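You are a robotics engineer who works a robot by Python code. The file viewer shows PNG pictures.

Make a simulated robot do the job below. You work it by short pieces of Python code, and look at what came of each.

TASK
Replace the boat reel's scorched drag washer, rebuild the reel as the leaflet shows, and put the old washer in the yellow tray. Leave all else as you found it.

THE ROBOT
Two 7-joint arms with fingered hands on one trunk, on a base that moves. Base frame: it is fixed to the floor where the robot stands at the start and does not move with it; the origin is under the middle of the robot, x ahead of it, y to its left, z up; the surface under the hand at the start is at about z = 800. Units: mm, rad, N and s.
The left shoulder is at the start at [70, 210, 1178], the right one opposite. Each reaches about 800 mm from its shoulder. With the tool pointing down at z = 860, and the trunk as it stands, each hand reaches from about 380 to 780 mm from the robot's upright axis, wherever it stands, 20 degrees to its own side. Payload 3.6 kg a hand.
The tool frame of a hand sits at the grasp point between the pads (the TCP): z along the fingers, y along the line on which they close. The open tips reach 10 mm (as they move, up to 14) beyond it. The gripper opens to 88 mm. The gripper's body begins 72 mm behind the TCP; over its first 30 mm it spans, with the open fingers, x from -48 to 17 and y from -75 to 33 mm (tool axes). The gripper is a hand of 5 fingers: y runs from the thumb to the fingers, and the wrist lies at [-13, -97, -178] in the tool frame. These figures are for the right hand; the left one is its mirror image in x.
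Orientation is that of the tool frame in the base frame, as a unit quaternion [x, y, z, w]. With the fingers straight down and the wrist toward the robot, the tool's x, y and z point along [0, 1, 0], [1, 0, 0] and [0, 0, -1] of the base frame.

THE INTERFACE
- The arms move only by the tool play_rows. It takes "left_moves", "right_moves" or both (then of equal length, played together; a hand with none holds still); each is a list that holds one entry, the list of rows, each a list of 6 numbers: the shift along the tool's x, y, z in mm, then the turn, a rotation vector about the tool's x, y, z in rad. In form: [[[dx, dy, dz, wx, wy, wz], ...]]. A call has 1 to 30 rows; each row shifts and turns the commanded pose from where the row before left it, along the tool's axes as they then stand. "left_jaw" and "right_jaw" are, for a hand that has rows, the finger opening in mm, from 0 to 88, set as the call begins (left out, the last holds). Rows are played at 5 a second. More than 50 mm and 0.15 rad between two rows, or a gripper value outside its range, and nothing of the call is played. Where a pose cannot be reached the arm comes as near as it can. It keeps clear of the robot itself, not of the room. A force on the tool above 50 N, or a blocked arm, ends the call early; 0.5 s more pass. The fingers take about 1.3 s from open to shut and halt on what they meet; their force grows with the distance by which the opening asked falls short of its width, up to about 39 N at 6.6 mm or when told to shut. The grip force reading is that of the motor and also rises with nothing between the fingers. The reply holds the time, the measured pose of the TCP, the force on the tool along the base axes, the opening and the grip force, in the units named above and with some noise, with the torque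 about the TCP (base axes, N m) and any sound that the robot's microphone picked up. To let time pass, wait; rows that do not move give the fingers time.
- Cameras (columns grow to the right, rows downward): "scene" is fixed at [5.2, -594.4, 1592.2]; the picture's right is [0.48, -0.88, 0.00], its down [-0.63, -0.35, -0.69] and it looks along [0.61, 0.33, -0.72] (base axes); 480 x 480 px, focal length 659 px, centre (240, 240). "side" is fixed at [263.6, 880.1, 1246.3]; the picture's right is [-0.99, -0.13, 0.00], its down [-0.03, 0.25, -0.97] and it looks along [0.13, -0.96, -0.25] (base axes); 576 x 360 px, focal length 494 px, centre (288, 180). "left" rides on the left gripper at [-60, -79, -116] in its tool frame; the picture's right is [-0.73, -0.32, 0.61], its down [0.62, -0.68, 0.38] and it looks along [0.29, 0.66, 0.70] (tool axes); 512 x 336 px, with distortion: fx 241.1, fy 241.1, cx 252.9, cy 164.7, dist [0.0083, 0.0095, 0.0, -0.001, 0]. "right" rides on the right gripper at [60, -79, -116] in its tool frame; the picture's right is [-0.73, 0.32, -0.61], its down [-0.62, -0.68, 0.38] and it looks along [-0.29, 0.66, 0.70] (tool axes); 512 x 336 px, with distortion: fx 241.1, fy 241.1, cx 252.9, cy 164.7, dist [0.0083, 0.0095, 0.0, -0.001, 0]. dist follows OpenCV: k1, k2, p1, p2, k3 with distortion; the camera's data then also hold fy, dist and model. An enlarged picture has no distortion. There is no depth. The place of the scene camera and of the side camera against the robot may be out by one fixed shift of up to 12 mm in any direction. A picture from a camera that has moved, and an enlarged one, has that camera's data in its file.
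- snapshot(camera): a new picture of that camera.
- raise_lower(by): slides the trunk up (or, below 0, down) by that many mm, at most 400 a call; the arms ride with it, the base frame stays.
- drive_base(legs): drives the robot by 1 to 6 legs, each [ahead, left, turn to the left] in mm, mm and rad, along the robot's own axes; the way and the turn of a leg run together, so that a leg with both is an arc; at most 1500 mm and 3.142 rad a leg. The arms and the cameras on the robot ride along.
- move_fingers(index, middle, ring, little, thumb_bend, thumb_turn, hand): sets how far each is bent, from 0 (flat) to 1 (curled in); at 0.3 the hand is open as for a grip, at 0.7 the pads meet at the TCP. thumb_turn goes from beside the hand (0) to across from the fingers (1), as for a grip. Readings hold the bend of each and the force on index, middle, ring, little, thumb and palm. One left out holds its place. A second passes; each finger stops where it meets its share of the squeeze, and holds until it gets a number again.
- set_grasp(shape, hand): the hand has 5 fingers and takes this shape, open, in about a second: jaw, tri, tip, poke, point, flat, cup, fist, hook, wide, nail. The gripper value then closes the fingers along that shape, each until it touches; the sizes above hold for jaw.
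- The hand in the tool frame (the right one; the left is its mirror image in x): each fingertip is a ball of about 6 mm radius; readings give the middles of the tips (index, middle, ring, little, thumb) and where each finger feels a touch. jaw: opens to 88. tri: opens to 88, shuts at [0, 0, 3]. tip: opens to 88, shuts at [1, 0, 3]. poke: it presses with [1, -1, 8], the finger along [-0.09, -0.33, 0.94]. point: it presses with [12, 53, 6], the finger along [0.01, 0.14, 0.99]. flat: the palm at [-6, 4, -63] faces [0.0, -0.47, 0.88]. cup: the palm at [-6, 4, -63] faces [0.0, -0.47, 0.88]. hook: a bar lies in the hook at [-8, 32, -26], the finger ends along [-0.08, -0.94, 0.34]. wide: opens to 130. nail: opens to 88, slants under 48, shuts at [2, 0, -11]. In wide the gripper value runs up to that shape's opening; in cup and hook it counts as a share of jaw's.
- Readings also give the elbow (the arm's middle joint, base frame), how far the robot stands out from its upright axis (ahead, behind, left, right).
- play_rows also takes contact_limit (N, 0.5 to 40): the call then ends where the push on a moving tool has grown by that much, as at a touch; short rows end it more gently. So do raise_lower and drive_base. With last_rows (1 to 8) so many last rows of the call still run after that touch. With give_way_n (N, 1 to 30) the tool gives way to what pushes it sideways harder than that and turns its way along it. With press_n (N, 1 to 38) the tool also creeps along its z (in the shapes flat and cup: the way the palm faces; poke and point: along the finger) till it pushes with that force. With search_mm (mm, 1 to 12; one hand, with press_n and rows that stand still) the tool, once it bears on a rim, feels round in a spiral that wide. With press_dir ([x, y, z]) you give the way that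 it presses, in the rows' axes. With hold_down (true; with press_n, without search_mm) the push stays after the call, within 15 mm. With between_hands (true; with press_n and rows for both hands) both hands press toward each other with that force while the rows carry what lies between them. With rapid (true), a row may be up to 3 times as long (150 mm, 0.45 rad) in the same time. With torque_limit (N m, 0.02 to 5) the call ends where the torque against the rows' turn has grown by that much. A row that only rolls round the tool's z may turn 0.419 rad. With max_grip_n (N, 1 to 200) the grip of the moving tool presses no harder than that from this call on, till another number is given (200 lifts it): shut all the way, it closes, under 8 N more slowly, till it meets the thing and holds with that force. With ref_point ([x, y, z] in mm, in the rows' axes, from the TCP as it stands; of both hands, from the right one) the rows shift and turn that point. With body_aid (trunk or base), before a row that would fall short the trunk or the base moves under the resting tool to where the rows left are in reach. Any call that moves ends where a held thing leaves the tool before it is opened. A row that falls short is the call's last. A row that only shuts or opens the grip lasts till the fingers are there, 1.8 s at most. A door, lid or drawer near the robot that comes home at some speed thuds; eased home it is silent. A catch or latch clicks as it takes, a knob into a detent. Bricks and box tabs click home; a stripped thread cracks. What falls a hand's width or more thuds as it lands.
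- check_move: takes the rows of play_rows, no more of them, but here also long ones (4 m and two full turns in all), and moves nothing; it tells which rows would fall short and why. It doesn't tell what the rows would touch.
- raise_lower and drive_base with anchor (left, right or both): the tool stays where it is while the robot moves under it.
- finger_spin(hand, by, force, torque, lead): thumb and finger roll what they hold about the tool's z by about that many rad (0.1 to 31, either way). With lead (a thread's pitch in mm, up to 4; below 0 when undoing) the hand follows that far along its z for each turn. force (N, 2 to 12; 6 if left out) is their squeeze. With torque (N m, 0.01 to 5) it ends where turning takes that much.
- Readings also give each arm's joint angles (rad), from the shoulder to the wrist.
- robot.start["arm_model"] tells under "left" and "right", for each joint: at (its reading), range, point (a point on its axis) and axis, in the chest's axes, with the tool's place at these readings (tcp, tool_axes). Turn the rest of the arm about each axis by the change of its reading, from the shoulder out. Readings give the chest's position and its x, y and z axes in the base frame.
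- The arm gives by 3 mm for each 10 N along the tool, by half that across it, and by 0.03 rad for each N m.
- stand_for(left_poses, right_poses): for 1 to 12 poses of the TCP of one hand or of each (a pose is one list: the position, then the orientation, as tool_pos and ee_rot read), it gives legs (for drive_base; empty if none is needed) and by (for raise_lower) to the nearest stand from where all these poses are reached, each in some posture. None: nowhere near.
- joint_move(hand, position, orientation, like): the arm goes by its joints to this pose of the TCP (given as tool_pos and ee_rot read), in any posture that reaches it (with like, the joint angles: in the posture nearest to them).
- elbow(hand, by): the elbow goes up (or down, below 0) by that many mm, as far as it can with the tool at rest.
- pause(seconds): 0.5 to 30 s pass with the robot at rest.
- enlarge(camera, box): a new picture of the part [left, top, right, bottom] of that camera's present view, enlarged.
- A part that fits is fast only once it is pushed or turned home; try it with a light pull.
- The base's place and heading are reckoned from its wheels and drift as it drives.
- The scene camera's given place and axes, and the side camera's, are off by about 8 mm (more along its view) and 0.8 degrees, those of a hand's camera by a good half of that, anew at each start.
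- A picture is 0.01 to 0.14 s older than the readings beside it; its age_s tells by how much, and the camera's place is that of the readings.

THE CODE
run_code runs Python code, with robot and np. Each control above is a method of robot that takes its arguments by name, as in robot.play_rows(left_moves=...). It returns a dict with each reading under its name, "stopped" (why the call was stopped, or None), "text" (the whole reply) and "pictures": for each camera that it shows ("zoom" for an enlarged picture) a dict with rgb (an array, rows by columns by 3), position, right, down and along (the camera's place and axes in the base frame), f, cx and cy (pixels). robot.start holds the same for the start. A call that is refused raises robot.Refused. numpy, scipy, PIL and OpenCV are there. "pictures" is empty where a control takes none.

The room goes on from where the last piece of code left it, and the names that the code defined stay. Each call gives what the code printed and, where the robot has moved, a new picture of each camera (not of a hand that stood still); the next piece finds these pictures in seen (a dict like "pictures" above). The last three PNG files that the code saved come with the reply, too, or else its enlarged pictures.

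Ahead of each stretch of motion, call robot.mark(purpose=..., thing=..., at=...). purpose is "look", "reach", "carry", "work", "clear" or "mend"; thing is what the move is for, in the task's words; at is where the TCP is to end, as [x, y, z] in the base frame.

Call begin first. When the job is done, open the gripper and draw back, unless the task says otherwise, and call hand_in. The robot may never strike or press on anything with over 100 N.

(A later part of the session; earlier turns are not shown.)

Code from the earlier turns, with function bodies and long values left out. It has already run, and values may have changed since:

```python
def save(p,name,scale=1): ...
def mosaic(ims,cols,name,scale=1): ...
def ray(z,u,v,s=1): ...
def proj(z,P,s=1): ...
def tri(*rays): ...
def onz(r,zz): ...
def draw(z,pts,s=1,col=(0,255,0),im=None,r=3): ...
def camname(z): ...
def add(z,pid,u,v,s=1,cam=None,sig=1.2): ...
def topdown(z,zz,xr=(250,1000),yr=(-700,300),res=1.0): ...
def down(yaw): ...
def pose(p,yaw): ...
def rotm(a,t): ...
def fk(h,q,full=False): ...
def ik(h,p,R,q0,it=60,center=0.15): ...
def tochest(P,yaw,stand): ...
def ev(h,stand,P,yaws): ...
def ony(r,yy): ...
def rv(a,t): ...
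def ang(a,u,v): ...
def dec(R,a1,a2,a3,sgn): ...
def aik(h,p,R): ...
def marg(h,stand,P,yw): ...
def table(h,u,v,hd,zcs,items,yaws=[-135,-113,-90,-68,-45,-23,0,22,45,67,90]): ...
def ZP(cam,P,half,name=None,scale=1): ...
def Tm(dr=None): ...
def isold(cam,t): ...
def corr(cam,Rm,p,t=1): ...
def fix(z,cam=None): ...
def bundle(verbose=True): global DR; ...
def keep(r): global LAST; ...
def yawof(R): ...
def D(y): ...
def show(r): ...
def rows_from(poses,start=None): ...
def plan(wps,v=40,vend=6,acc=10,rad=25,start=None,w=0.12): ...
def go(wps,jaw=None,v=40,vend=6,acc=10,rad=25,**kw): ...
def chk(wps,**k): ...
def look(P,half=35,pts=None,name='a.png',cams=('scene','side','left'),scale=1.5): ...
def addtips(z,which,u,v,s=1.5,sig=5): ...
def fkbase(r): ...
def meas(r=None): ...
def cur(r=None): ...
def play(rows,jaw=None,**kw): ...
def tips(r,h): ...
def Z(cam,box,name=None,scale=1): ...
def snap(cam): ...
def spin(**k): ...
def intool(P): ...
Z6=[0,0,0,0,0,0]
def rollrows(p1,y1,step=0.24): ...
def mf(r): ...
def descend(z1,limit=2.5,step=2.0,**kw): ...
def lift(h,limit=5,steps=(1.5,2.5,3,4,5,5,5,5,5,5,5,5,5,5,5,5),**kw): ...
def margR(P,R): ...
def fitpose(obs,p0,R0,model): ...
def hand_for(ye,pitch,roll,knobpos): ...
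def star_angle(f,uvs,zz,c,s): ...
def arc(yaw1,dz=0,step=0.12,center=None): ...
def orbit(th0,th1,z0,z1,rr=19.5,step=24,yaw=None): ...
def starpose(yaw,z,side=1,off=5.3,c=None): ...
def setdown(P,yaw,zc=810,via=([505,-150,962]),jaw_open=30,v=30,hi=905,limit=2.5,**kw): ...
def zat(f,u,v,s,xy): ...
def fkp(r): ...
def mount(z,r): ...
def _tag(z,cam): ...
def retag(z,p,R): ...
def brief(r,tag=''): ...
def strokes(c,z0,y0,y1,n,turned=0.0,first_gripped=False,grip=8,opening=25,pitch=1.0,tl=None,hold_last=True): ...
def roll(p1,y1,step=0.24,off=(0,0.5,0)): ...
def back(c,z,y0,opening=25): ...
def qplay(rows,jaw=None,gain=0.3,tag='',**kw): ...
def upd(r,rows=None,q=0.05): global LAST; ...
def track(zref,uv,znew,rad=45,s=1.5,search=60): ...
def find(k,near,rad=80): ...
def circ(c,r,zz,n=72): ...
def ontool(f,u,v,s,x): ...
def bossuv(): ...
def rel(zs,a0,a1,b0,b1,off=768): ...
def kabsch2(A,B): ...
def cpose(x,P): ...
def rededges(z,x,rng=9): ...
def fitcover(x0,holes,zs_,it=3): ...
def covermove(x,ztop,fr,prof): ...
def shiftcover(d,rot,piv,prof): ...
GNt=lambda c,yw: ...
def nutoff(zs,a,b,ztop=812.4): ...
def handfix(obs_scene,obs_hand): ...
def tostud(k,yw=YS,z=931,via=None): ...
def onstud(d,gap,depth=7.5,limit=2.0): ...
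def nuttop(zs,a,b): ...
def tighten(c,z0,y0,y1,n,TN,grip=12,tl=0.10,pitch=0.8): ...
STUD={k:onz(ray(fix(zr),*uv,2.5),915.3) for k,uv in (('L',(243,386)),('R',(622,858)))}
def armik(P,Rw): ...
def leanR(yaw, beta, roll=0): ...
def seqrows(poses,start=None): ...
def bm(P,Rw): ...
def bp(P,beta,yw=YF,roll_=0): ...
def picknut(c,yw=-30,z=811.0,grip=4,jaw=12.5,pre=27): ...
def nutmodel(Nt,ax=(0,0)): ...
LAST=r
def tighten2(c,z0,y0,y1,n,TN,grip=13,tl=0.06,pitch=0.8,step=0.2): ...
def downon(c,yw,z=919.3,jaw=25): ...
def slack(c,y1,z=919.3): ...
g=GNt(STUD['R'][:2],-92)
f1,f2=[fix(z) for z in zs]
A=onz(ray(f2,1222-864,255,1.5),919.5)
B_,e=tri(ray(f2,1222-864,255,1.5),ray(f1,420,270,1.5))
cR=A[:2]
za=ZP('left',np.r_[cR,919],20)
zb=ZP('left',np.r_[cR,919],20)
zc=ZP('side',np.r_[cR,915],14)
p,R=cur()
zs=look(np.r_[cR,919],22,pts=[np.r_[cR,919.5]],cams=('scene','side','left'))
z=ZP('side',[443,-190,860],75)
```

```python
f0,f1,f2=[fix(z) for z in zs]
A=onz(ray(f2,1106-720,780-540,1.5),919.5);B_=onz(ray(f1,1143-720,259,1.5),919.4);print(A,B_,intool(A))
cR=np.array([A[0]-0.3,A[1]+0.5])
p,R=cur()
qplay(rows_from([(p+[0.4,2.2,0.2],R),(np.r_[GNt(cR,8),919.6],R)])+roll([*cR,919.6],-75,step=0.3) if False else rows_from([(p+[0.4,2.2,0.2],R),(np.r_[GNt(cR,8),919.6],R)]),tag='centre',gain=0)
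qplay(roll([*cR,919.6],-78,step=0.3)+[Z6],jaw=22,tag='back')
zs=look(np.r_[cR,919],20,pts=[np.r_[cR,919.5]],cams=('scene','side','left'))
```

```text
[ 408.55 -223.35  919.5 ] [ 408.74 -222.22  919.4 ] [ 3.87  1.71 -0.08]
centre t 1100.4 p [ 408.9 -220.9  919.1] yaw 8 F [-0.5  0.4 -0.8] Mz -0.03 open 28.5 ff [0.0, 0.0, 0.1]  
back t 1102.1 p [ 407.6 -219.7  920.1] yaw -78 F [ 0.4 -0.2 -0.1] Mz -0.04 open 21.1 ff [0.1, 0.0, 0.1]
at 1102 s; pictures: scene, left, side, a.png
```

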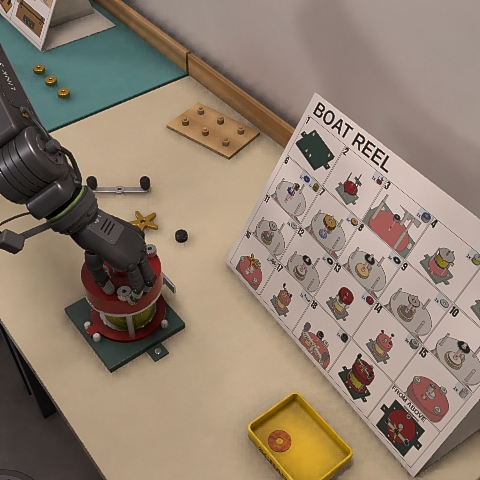

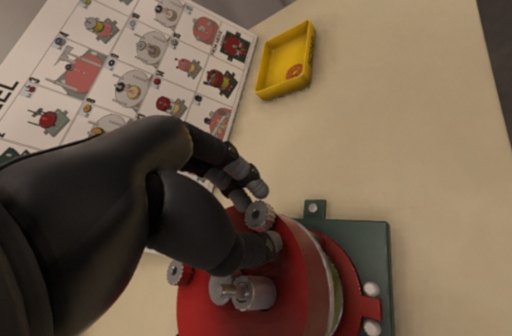

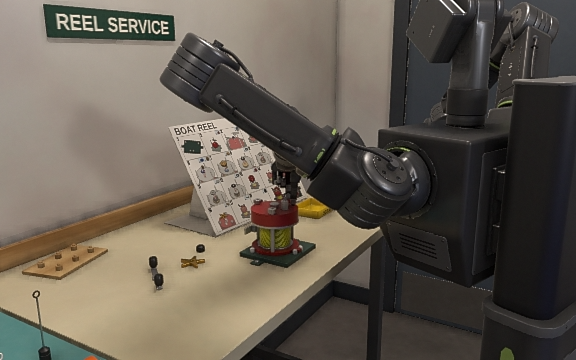

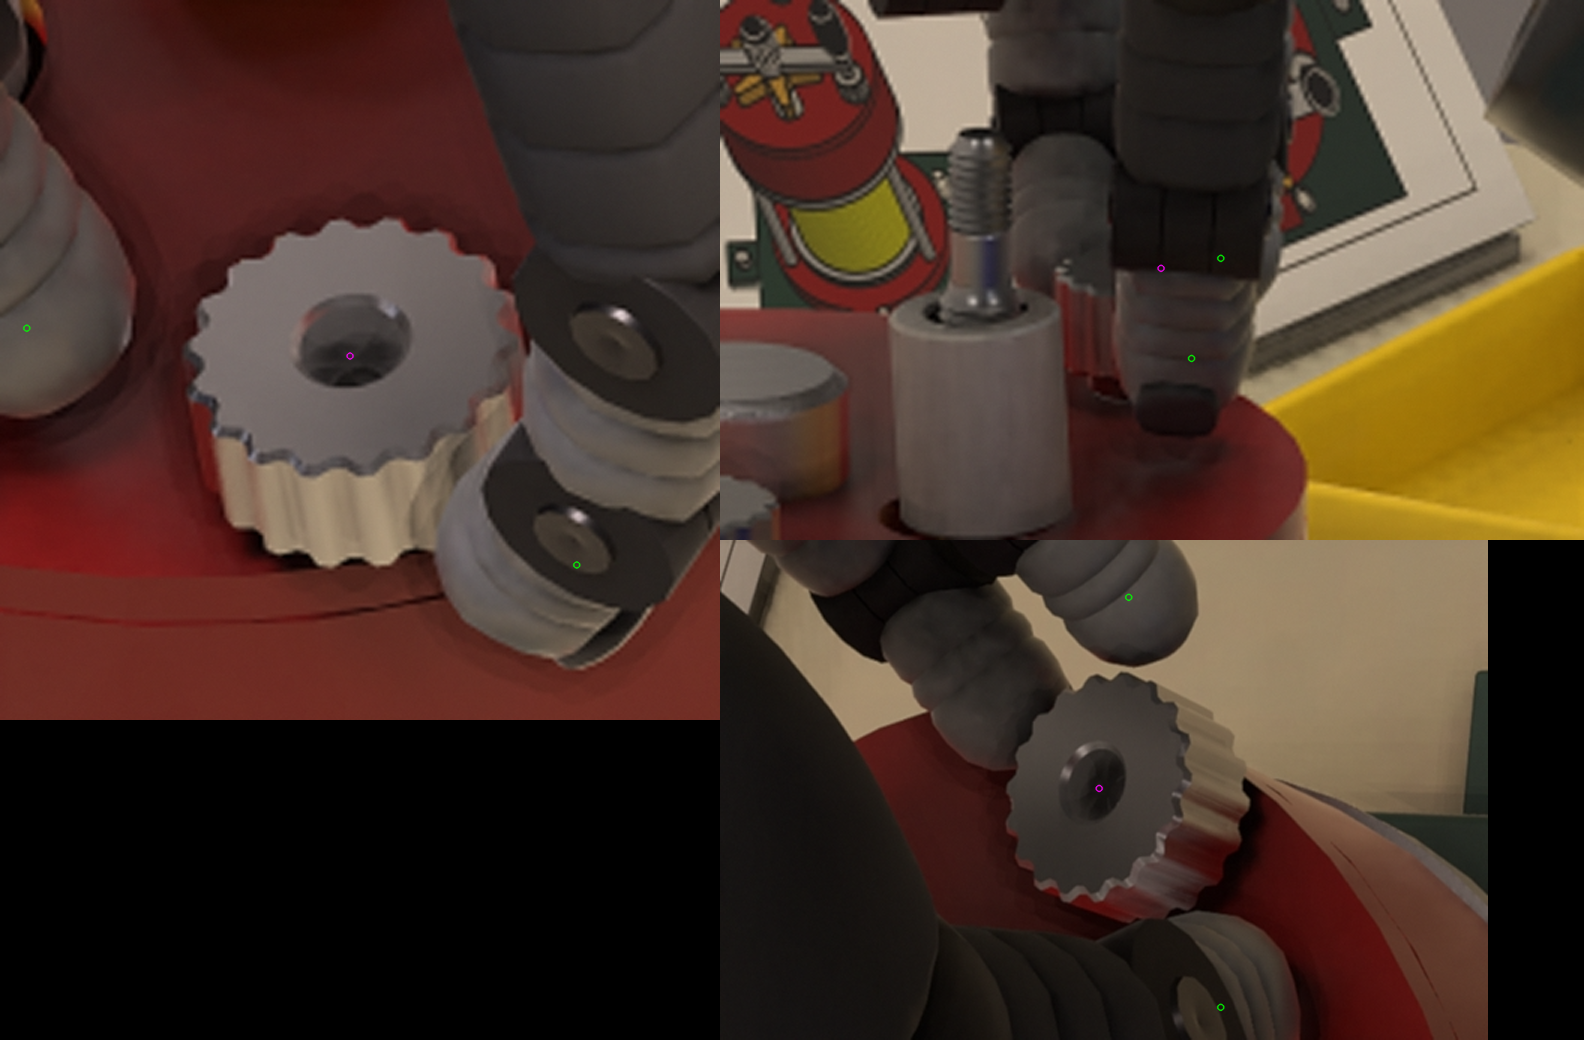

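```python
f0,f1,f2=[fix(z) for z in zs]
A=onz(ray(f2,1092-720,782-540,1.5),919.5);print(A,intool(A),'scene',onz(ray(f0,352,340,1.5),919.5))
p,R=cur();t=intool(A);d=R.apply([t[0]-0.3,t[1]-0.8,0]);print(d)
qplay(rows_from([(p+0.6*d,R),(p+d,R)])+[Z6]*5,jaw=0,max_grip_n=18,tag='grip',gain=0)
print(LAST['left_fingertips'])
za=ZP('scene',np.r_[A[:2],919],14);ha=ZP('left',np.r_[A[:2],919],18)
r=qplay([[0,0,0,0,0,-np.radians(3)]]*3+[Z6]*2,tag='break',gain=0);print(r['left_fingertips'])
zb=ZP('scene',np.r_[A[:2],919],14);hb=ZP('left',np.r_[A[:2],919],18)
mosaic([za,zb,ha,hb],2,'a.png',1.4)
```

```text
[ 408.77 -223.59  919.5 ] [0.35 2.15 0.25] scene [ 409.21 -222.31  919.5 ]
[ 0.33 -1.31  0.  ]
grip t 1104.4 p [ 408.2 -220.6  918.8] yaw -78 F [-1.51 -0.01  0.26] Mz -0.02 open 7.4 ff [9.7, 10.3, 16.7]  
[[-7.7, 9.6, 4.2], [7.1, 12.3, 3.5], [21.4, -4.4, -55.2], [30.8, -5.2, -59.5], [0.4, -9.9, 2.0]]
break t 1105.6 p [ 408.5 -220.9  919.2] yaw -69 F [-2.88 -0.8  -0.02] Mz -0.04 open 7.4 ff [10.4, 10.2, 16.4]  
[[-7.9, 8.9, 4.3], [7.7, 11.7, 3.1], [21.2, -4.0, -55.9], [30.8, -5.2, -59.5], [-0.3, -11.1, 1.5]]
at 1106 s; pictures: scene, left, side, a.png
```

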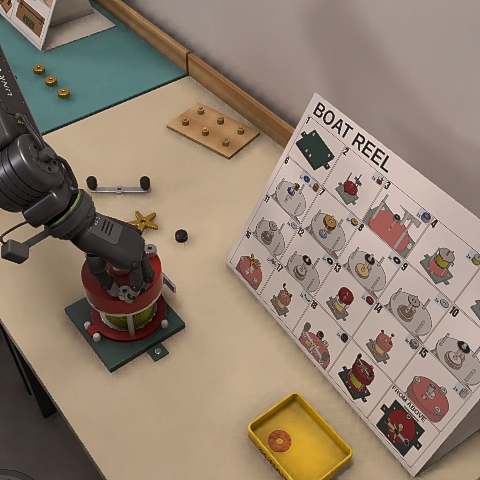

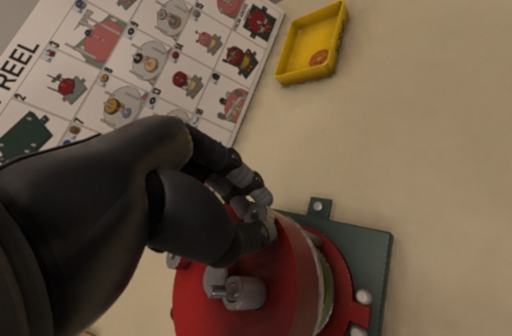

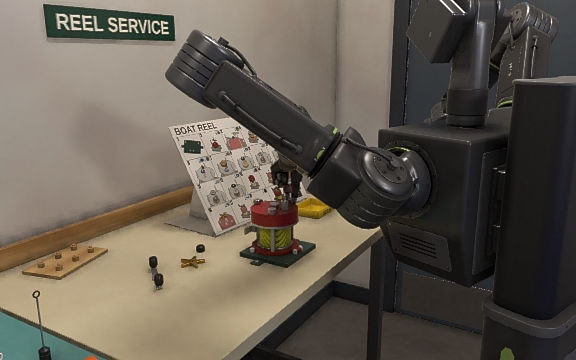

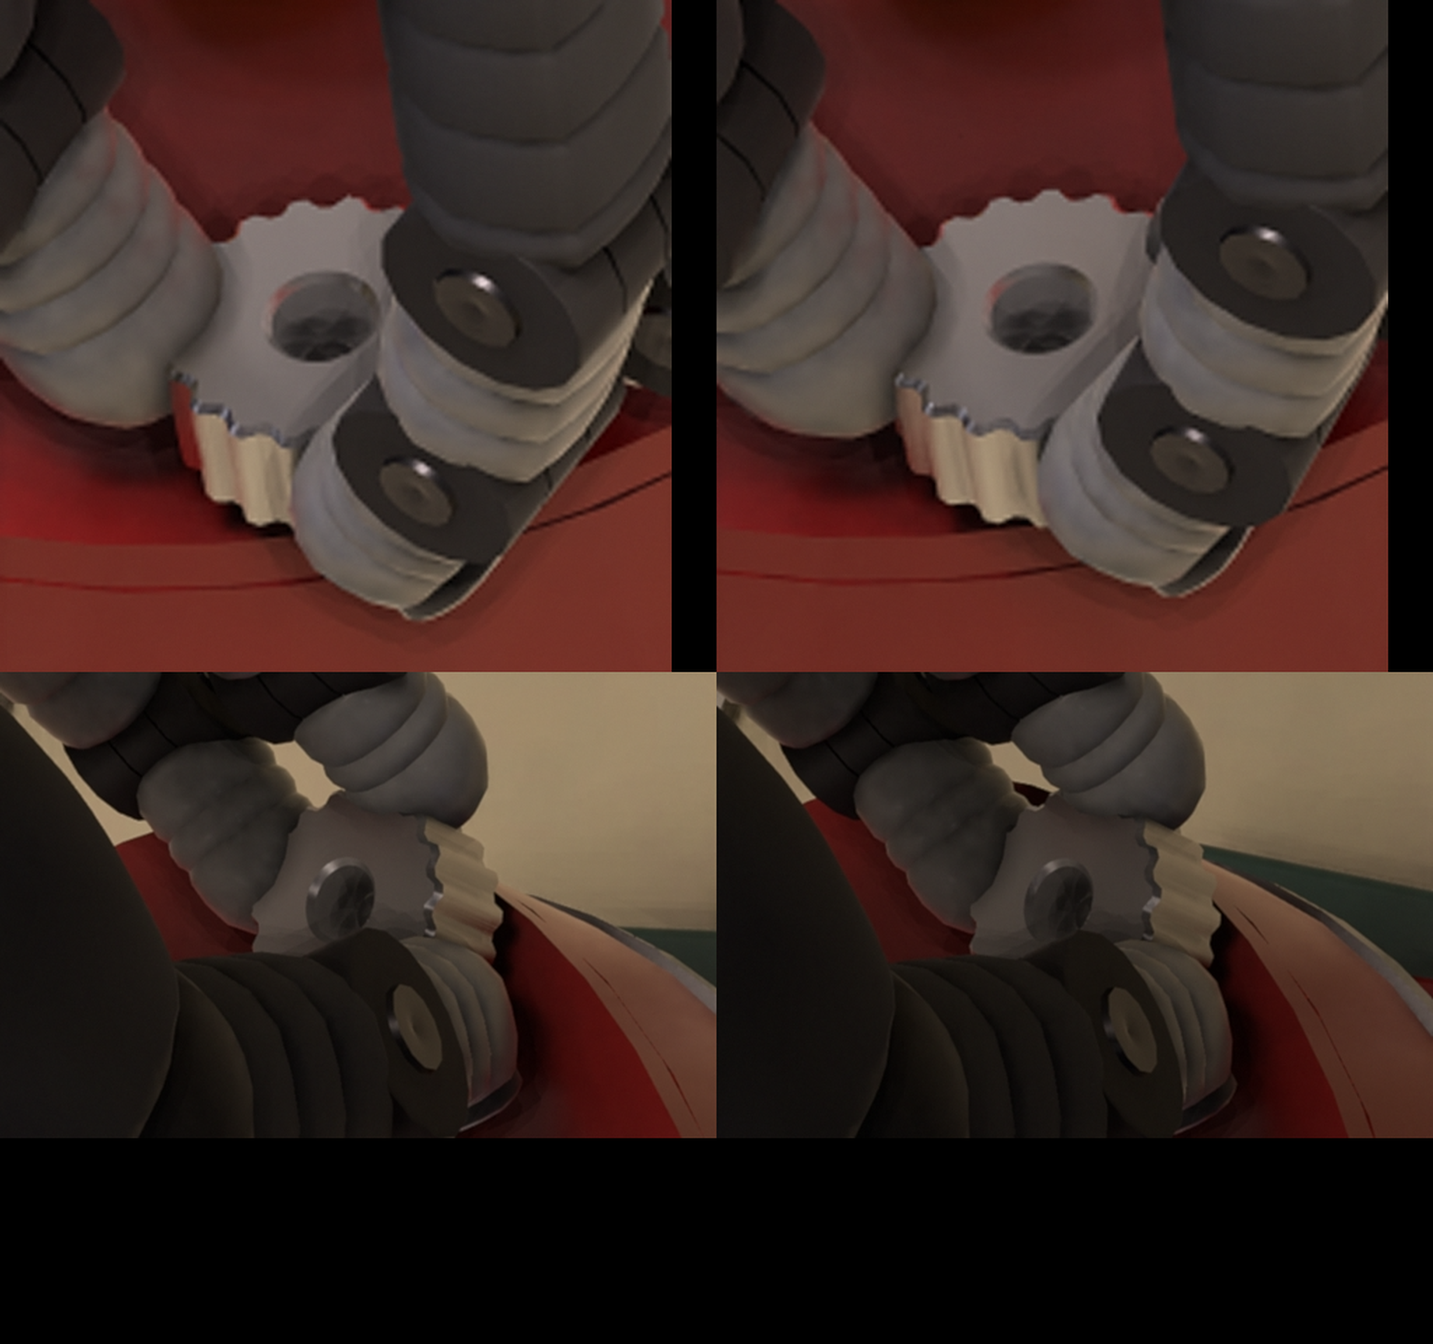

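```python
p,R=cur();cc=(p+R.apply([0,0.5,0]))[:2]+[-1.3,-0.3]
r=qplay(rows_from([(p+[-0.7,-0.2,0],R),(p+[-1.3,-0.3,0],R)]),tag='ease',gain=0)
r=qplay(roll([*cc,p[2]+0.1],-20,step=0.15)+[Z6,Z6],tag='turn',max_grip_n=10);print(r['left_fingertips'])
hb=ZP('left',np.r_[cc,919],18)
p,R=cur()
robot.mark(purpose='mend',thing='left thumb nut (slacken)',at=[*STUD['L'][:2],919])
qplay([Z6,Z6],jaw=24,tag='open')
g=GNt(STUD['L'][:2],-80)
r=go([([p[0],p[1]-1,950],-22),([412,-205,962],-35),([436,-160,962],-65),([*g,950],-78),([*g,934],-80)],v=26,acc=8,vend=5,rad=12)
zs=look(STUD['L'],20,pts=[STUD['L']],cams=('scene','side','left'))
```

```text
ease t 1106.1 p [ 407.9 -220.8  918.9] yaw -69 F [-1.6 -0.7  0.5] Mz 0.01 open 7.4 ff [9.8, 10.9, 16.1]  
turn t 1108.4 p [ 408.3 -223.   919.2] yaw -20 F [ 0.74 -1.73  0.25] Mz -0.03 open 8.5 ff [5.8, 5.3, 6.5]  
[[-7.8, 9.9, 4.1], [6.7, 11.9, 4.6], [21.2, -4.0, -55.9], [30.8, -5.2, -59.5], [0.4, -12.0, 1.6]]
open t 1110.2 p [ 407.9 -223.2  918.8] yaw -20 F [ 0.38 -0.27 -0.23] Mz -0.01 open 24.2 ff [0.0, 0.0, 0.1]  
t 1113.3 stop: None | p [ 441.7 -142.5  934. ] yaw -79.9 tilt [0.11 0.01] F [-0.6, 0.6, 0.6] M [0.0, -0.02, 0.01] open 24.2 grip 0.0 ff [0.0, 0.0, 0.1, 0.0, 0.1, 0.1]
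   tips [[-8.2, 17.5, 3.3], [7.5, 17.5, 3.4], [21.2, -6.2, -47.3], [30.2, -6.9, -52.6], [-0.2, -19.3, 3.5]] q [2.365, 0.997, -2.194, 2.381, 1.447, -0.831, 0.803] chest z 1048.7
   * left joints allow a turn about the tool's z of: [1.92, -2.443]
   est [ 442.39 -143.42  934.  ]
at 1113 s; pictures: scene, left, side, a.png
```

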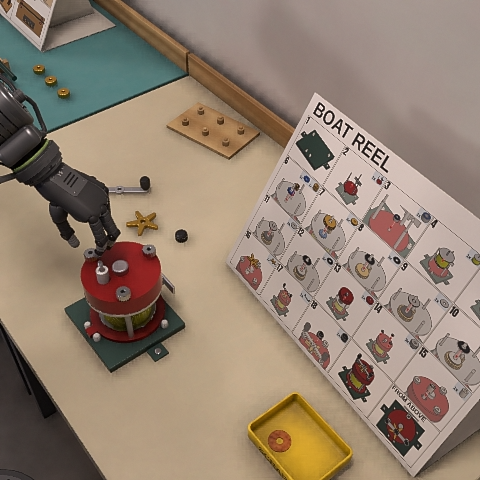

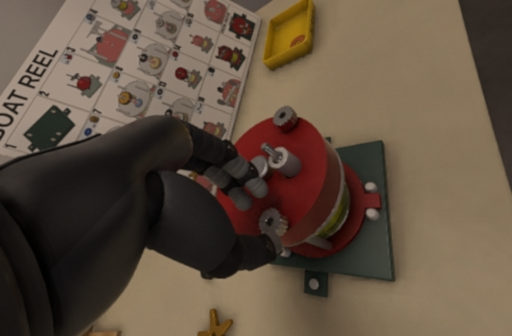

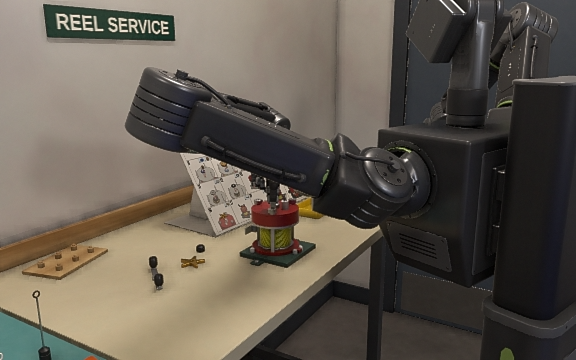

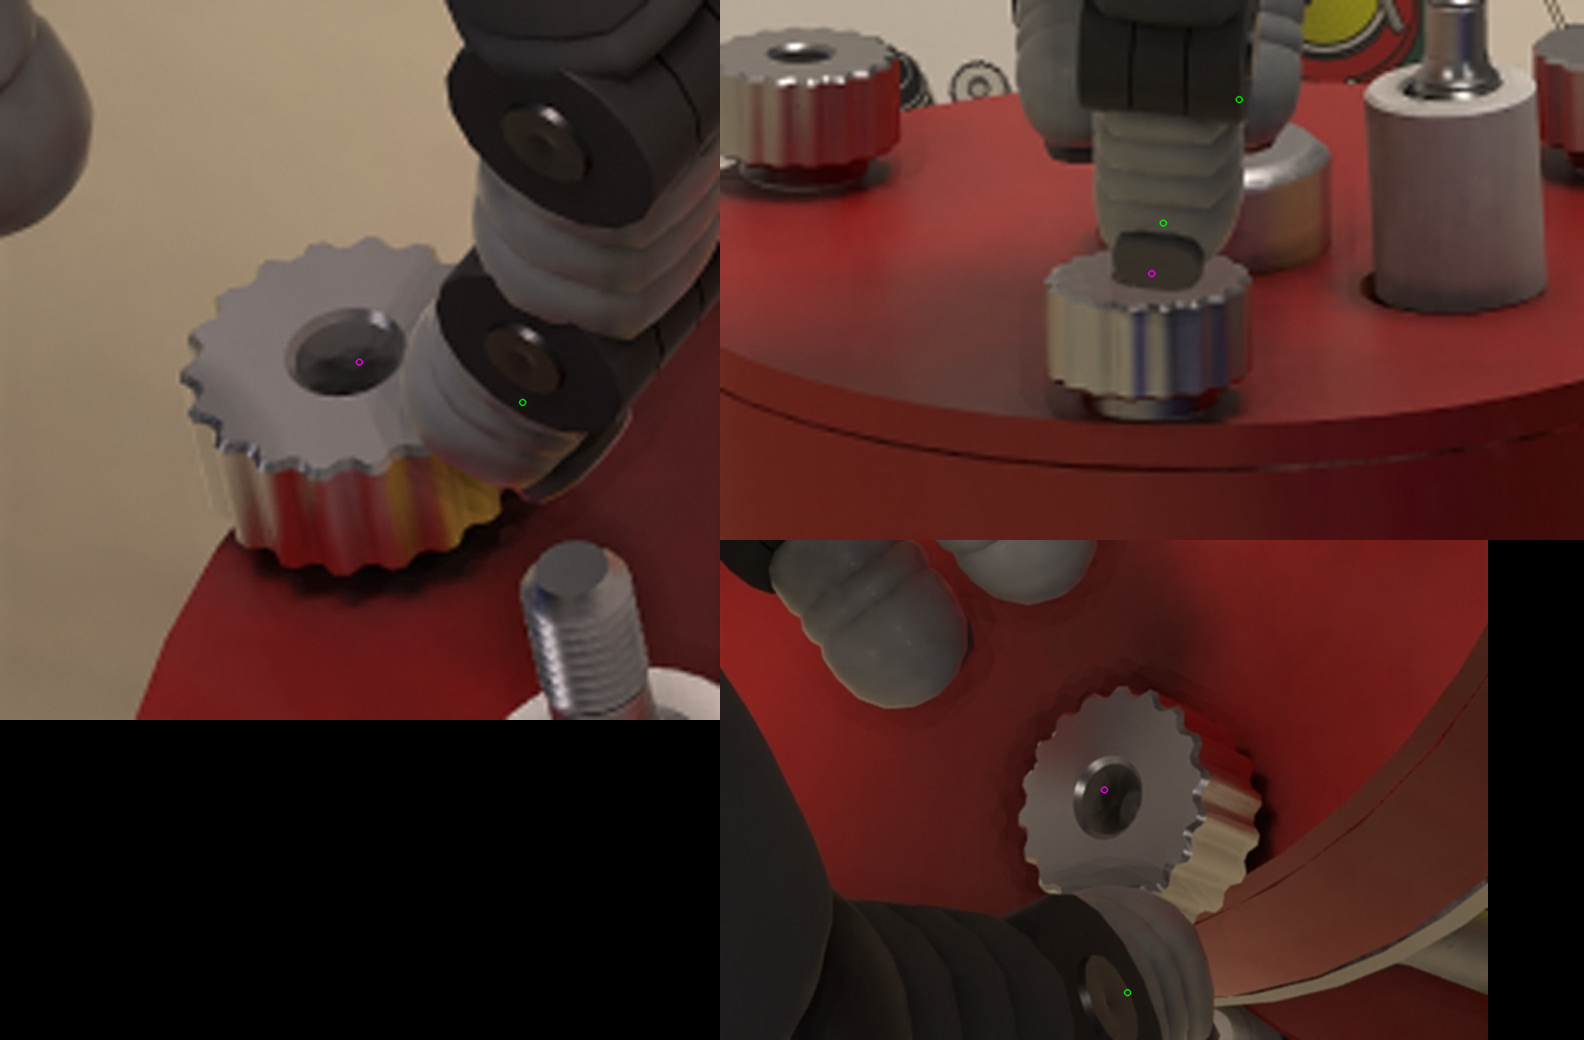

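```python
f0,f1,f2=[fix(z) for z in zs]
A=onz(ray(f2,1107-720,797-540,1.5),919.4);print(A,intool(A),'scene',onz(ray(f0,346,351,1.5),919.4))
cL=A[:2]+[0,-0.3]
downon(cL,-80,z=919.5,jaw=22)
zs=look(np.r_[cL,919],20,pts=[np.r_[cL,919.4]],cams=('scene','left'))
```

```text
[ 442.84 -143.89  919.4 ] [ 0.35  0.55 14.6 ] scene [ 443.25 -143.45  919.4 ]
down t 1115.2 p [ 442.9 -144.   919.9] yaw -80 F [-0.1  0.1  0.5] Mz -0.03 open 22.4 ff [0.1, 0.1, 0.0]
at 1115 s; pictures: scene, left, side, a.png
```

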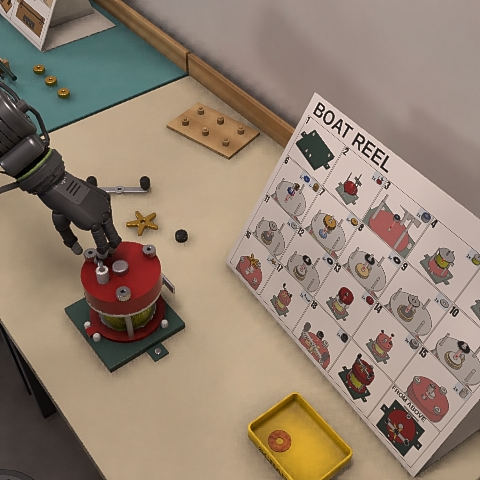

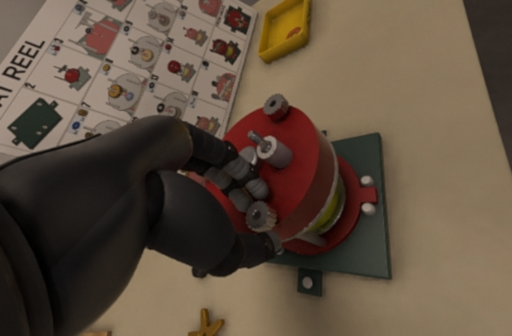

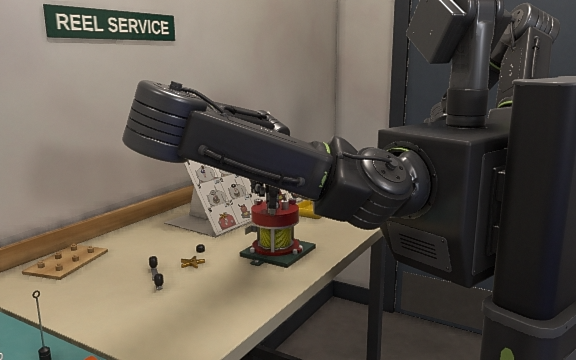

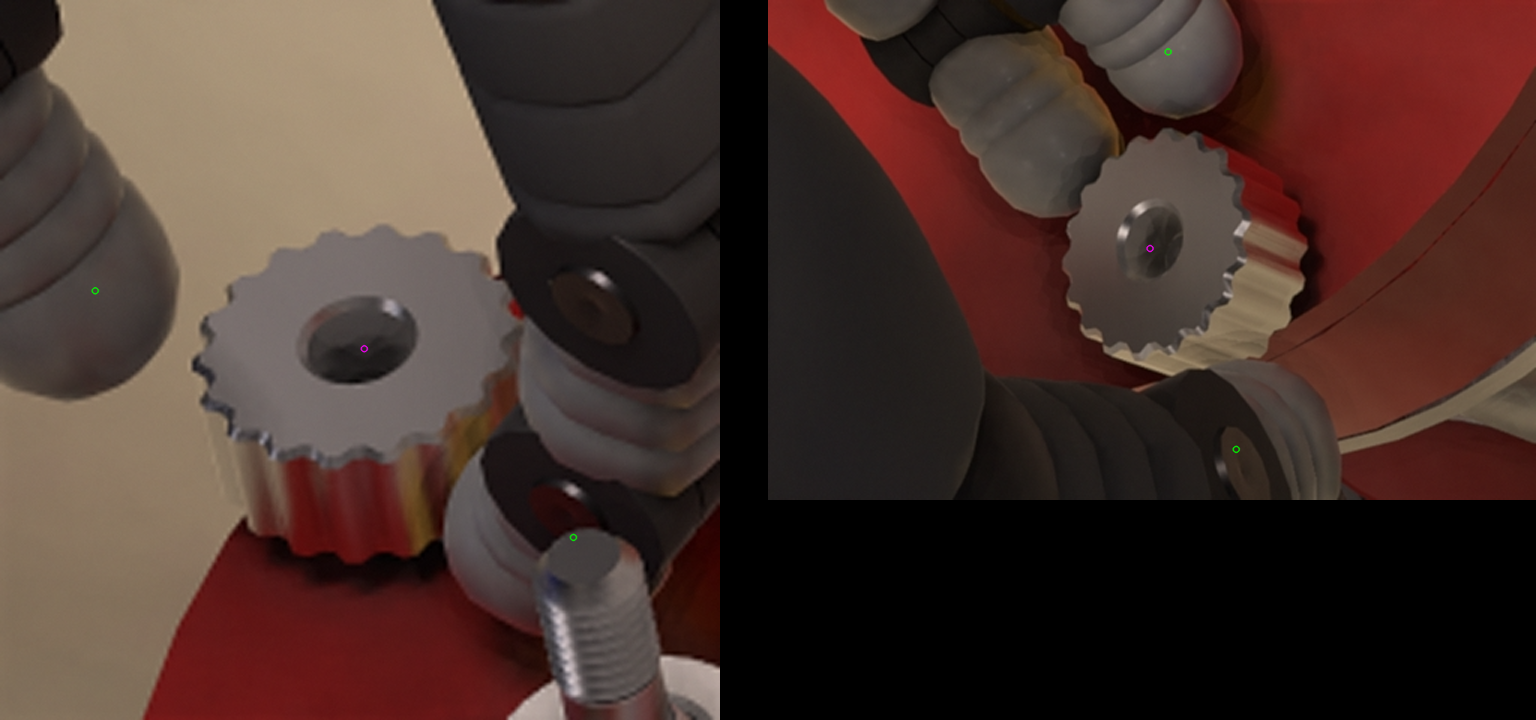

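```python
def softturn(y1,dz=0.0,chunk=27,step=0.13,grip=None,tl=None):
    """turn about the grip's middle in short arcs; between them the centre yields to the side force"""
    p,R=cur();y0=yawof(R);n=max(1,int(np.ceil(abs(y1-y0)/chunk)));cc=(p+R.apply([0,0.5,0]))[:2];z=p[2]
    for k in range(1,n+1):
        F=np.array(mf(LAST))[:2];cc=cc+np.clip(F/3.0,-1.2,1.2)*(np.linalg.norm(F)>1.2)
        kw={}
        if grip and k==2: kw['max_grip_n']=grip
        if tl: kw['torque_limit']=tl
        r=qplay(roll([*cc,z+dz*k/n],y0+(y1-y0)*k/n,step=step)+[Z6,Z6],tag='turn',gain=0,**kw)
        if r['stopped'] or np.linalg.norm(np.array(mf(r))[:2])>4.5: print('HALT');return r
    return r
qplay([Z6]*5,jaw=0,max_grip_n=16,tag='grip')
r=softturn(5,0.15,grip=10);print(r['left_fingertips'])
zs=look(np.r_[cL,919],20,pts=[np.r_[cL,919.4]],cams=('side','left'))
```

```text
grip t 1117.1 p [ 442.5 -144.5  919.5] yaw -80 F [-0.85 -0.15  0.12] Mz 0.04 open 11.3 ff [7.8, 6.6, 14.7]  
turn t 1118.4 p [ 441.  -144.2  919.5] yaw -59 F [-0.49 -0.61 -0.29] Mz -0.04 open 10.7 ff [9.5, 8.0, 14.1]  
turn t 1119.8 p [ 440.7 -144.2  920. ] yaw -38 F [-2.18 -4.17  0.03] Mz -0.07 open 10.9 ff [5.3, 6.9, 7.2]  
HALT
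[[-7.5, 6.9, 3.6], [7.8, 13.5, 3.2], [20.5, -4.0, -55.1], [30.6, -3.9, -60.2], [-1.2, -10.0, 1.7]]
at 1120 s; pictures: scene, left, side, a.png
```

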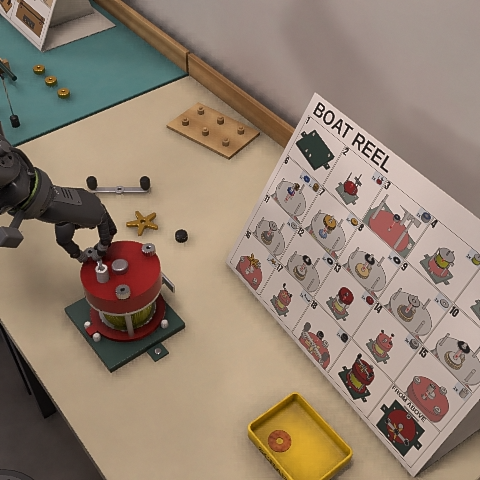

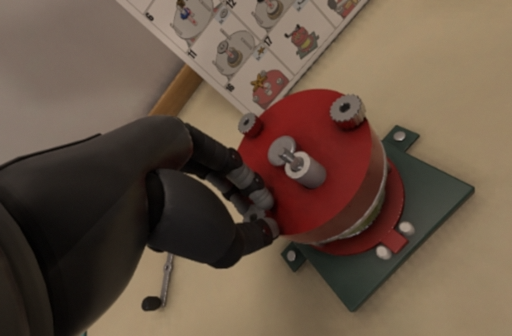

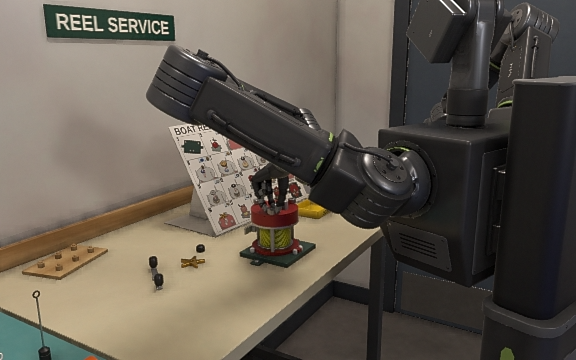

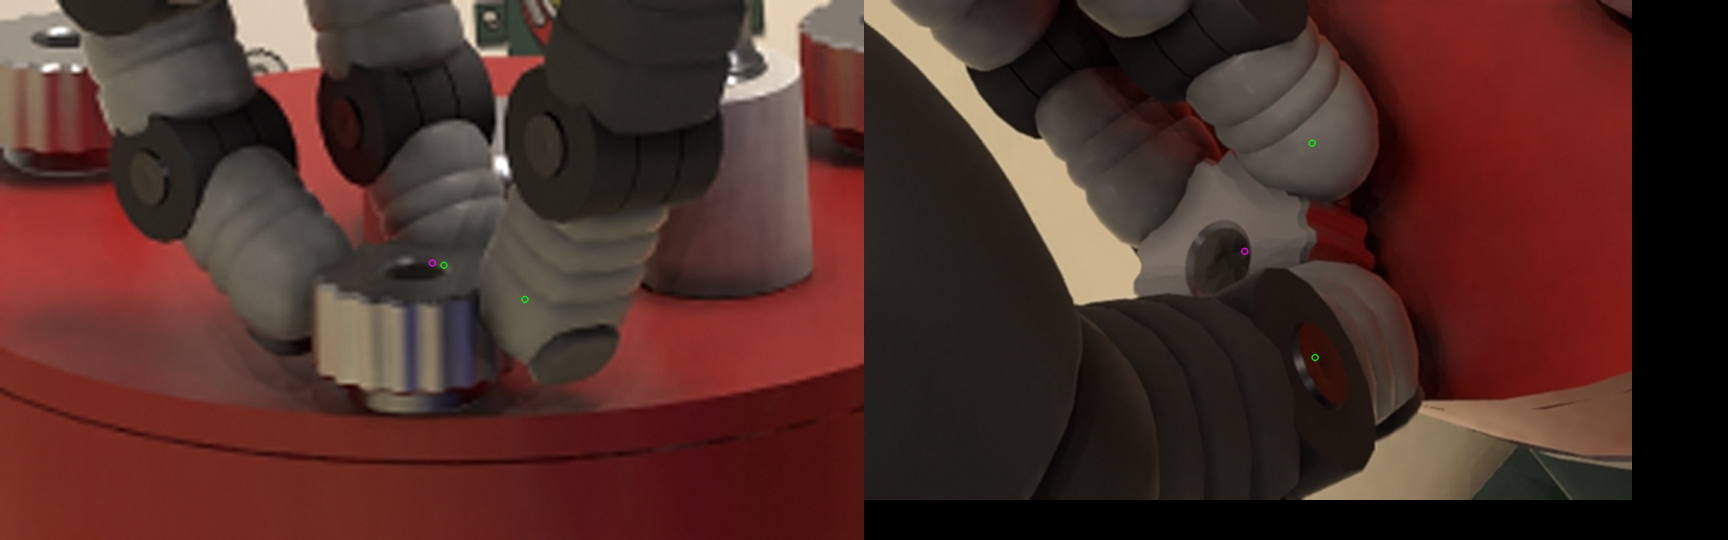

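```python
qplay([Z6]*2,jaw=22,tag='open')
qplay(roll([*(cL+[0.2,0]),919.5],-80,step=0.3)+[Z6],tag='back')
zs=look(np.r_[cL,919],20,pts=[np.r_[cL,919.4]],cams=('scene','left'))
```

```text
open t 1121.5 p [ 442.9 -144.5  919.4] yaw -38 F [-1.26 -1.95  0.33] Mz 0.0 open 19.9 ff [0.1, 0.0, 0.1]  
back t 1123.1 p [ 443.3 -142.4  920.3] yaw -80 F [-0.1 -0.4  0.8] Mz -0.01 open 21.5 ff [0.0, 0.0, 0.0]
at 1123 s; pictures: scene, left, side, a.png
```

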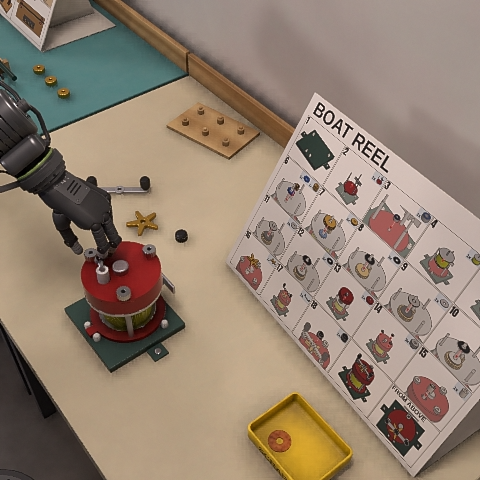

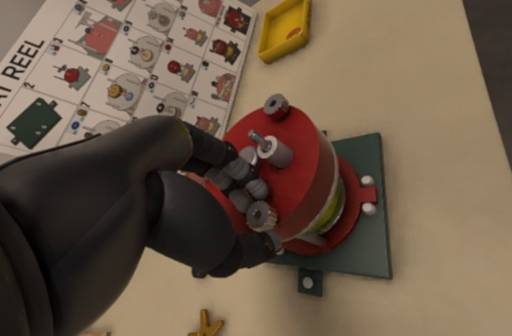

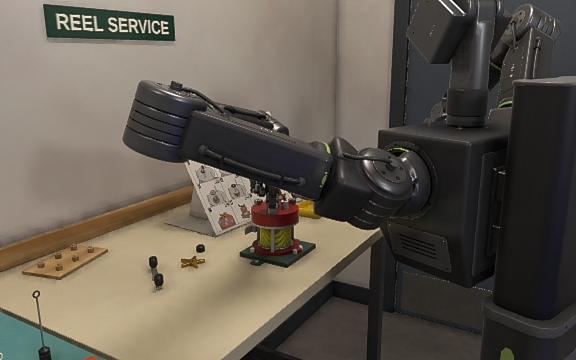

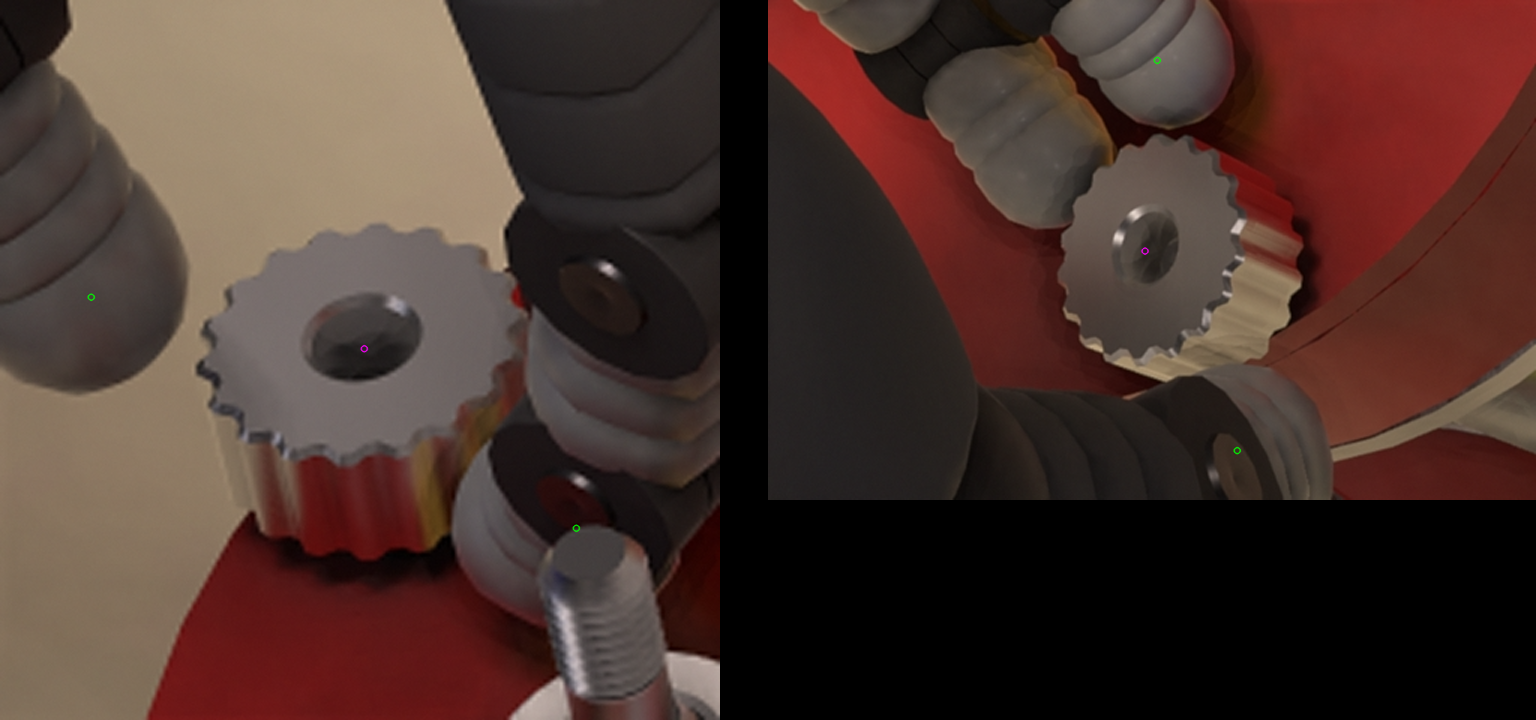

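```python
robot.mark(purpose='mend',thing='left thumb nut (slacken)',at=[*cL,919])
qplay([Z6]*5,jaw=0,max_grip_n=20,tag='grip',gain=0);print(LAST['left_fingertips'])
za=ZP('scene',np.r_[cL,919],14);ha=ZP('left',np.r_[cL,919],18)
r=qplay([[0,0,0,0,0,-np.radians(3)]]*3+[Z6]*2,tag='break',gain=0);print(r['left_fingertips'])
zb=ZP('scene',np.r_[cL,919],14);hb=ZP('left',np.r_[cL,919],18)
mosaic([za,zb,ha,hb],2,'a.png',1.4)
```

```text
grip t 1125.1 p [ 443.3 -142.7  920.4] yaw -80 F [ 0.3  -1.21 -0.02] Mz 0.02 open 8.8 ff [12.5, 13.0, 18.7]  
[[-5.7, 10.8, 4.5], [7.3, 10.8, 4.4], [21.3, -5.5, -53.1], [30.6, -5.2, -59.6], [-0.1, -11.0, 2.4]]
break t 1126.2 p [ 445.  -144.6  919.1] yaw -71 F [ 0.46 -0.6   0.66] Mz -0.04 open 8.9 ff [12.0, 14.6, 19.4]  
[[-7.2, 9.6, 3.3], [5.1, 11.1, 3.6], [21.0, -4.1, -55.4], [30.6, -5.2, -59.6], [0.4, -12.4, 1.7]]
at 1126 s; pictures: scene, left, side, a.png
```

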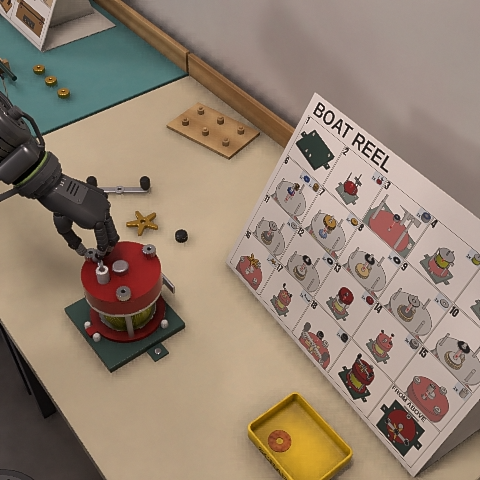

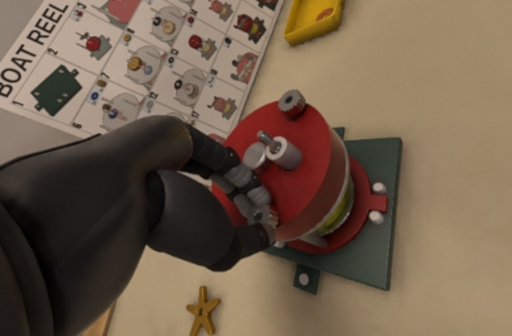

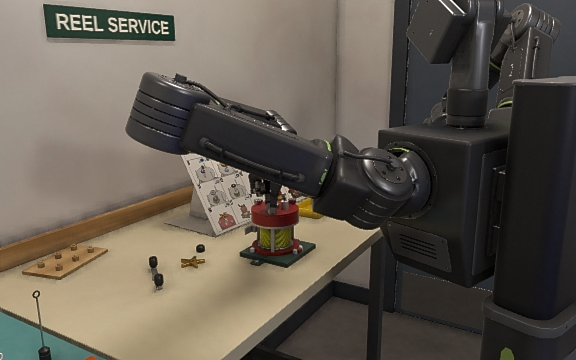

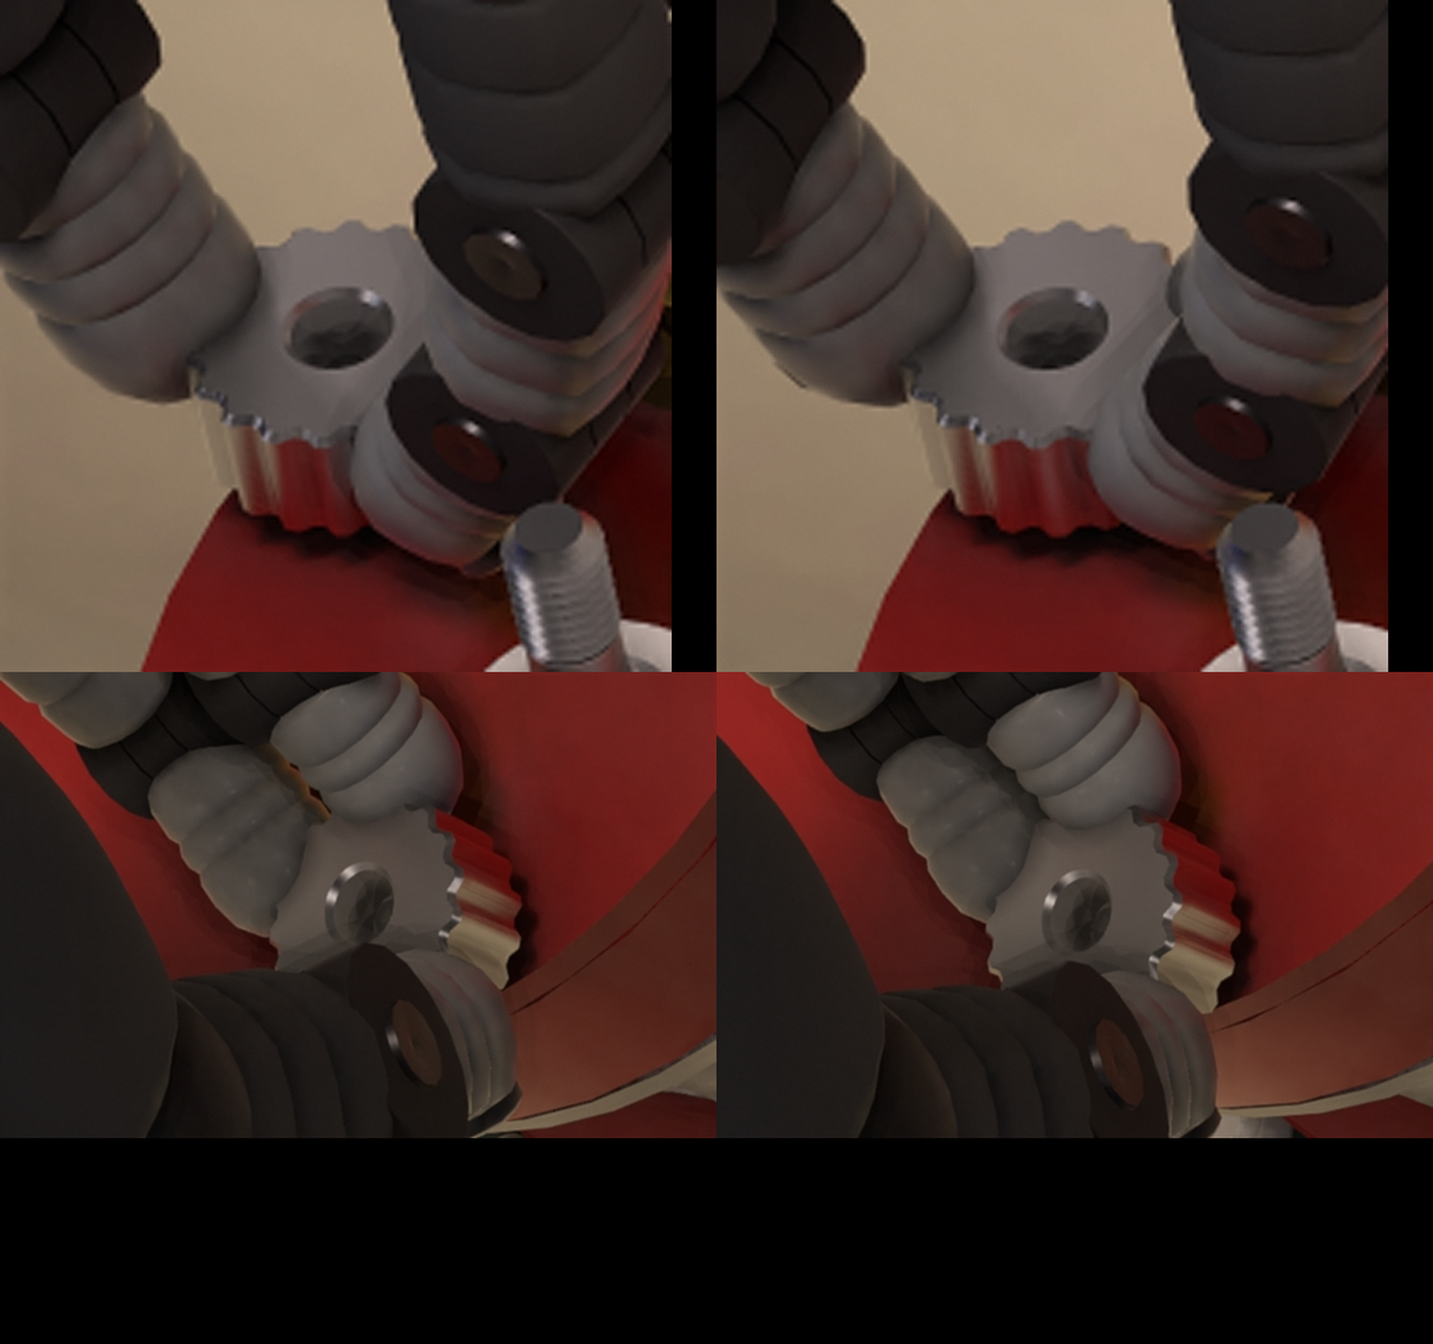

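```python
ims=[zb]
for k in range(2):
    r=qplay([[0,0,0,0,0,-np.radians(3)]]*3+[Z6]*2,tag='break',gain=0);print(r['left_fingertips'])
    ims.append(ZP('scene',np.r_[cL,919],14))
    if np.linalg.norm(np.array(mf(r))[:2])>4: break
mosaic(ims,3,'a.png',1.25)
```

```text
break t 1127.4 p [ 442.8 -142.6  919.7] yaw -62 F [-0.43 -1.19 -0.15] Mz -0.02 open 6.7 ff [9.8, 14.6, 19.5]  
[[-9.3, 8.5, 2.8], [4.4, 11.1, 3.7], [21.0, -4.1, -55.4], [30.6, -5.2, -59.6], [2.1, -12.6, 1.7]]
break t 1128.7 p [ 444.9 -140.7  920.4] yaw -53 F [1.06 5.39 2.29] Mz -0.02 open 6.6 ff [15.5, 18.1, 17.3]  
[[-9.3, 13.3, 4.1], [7.6, 0.0, -0.4], [21.0, -4.1, -55.4], [30.6, -5.2, -59.6], [-5.9, -9.6, 2.3]]
at 1129 s; pictures: scene, left, side, a.png
```

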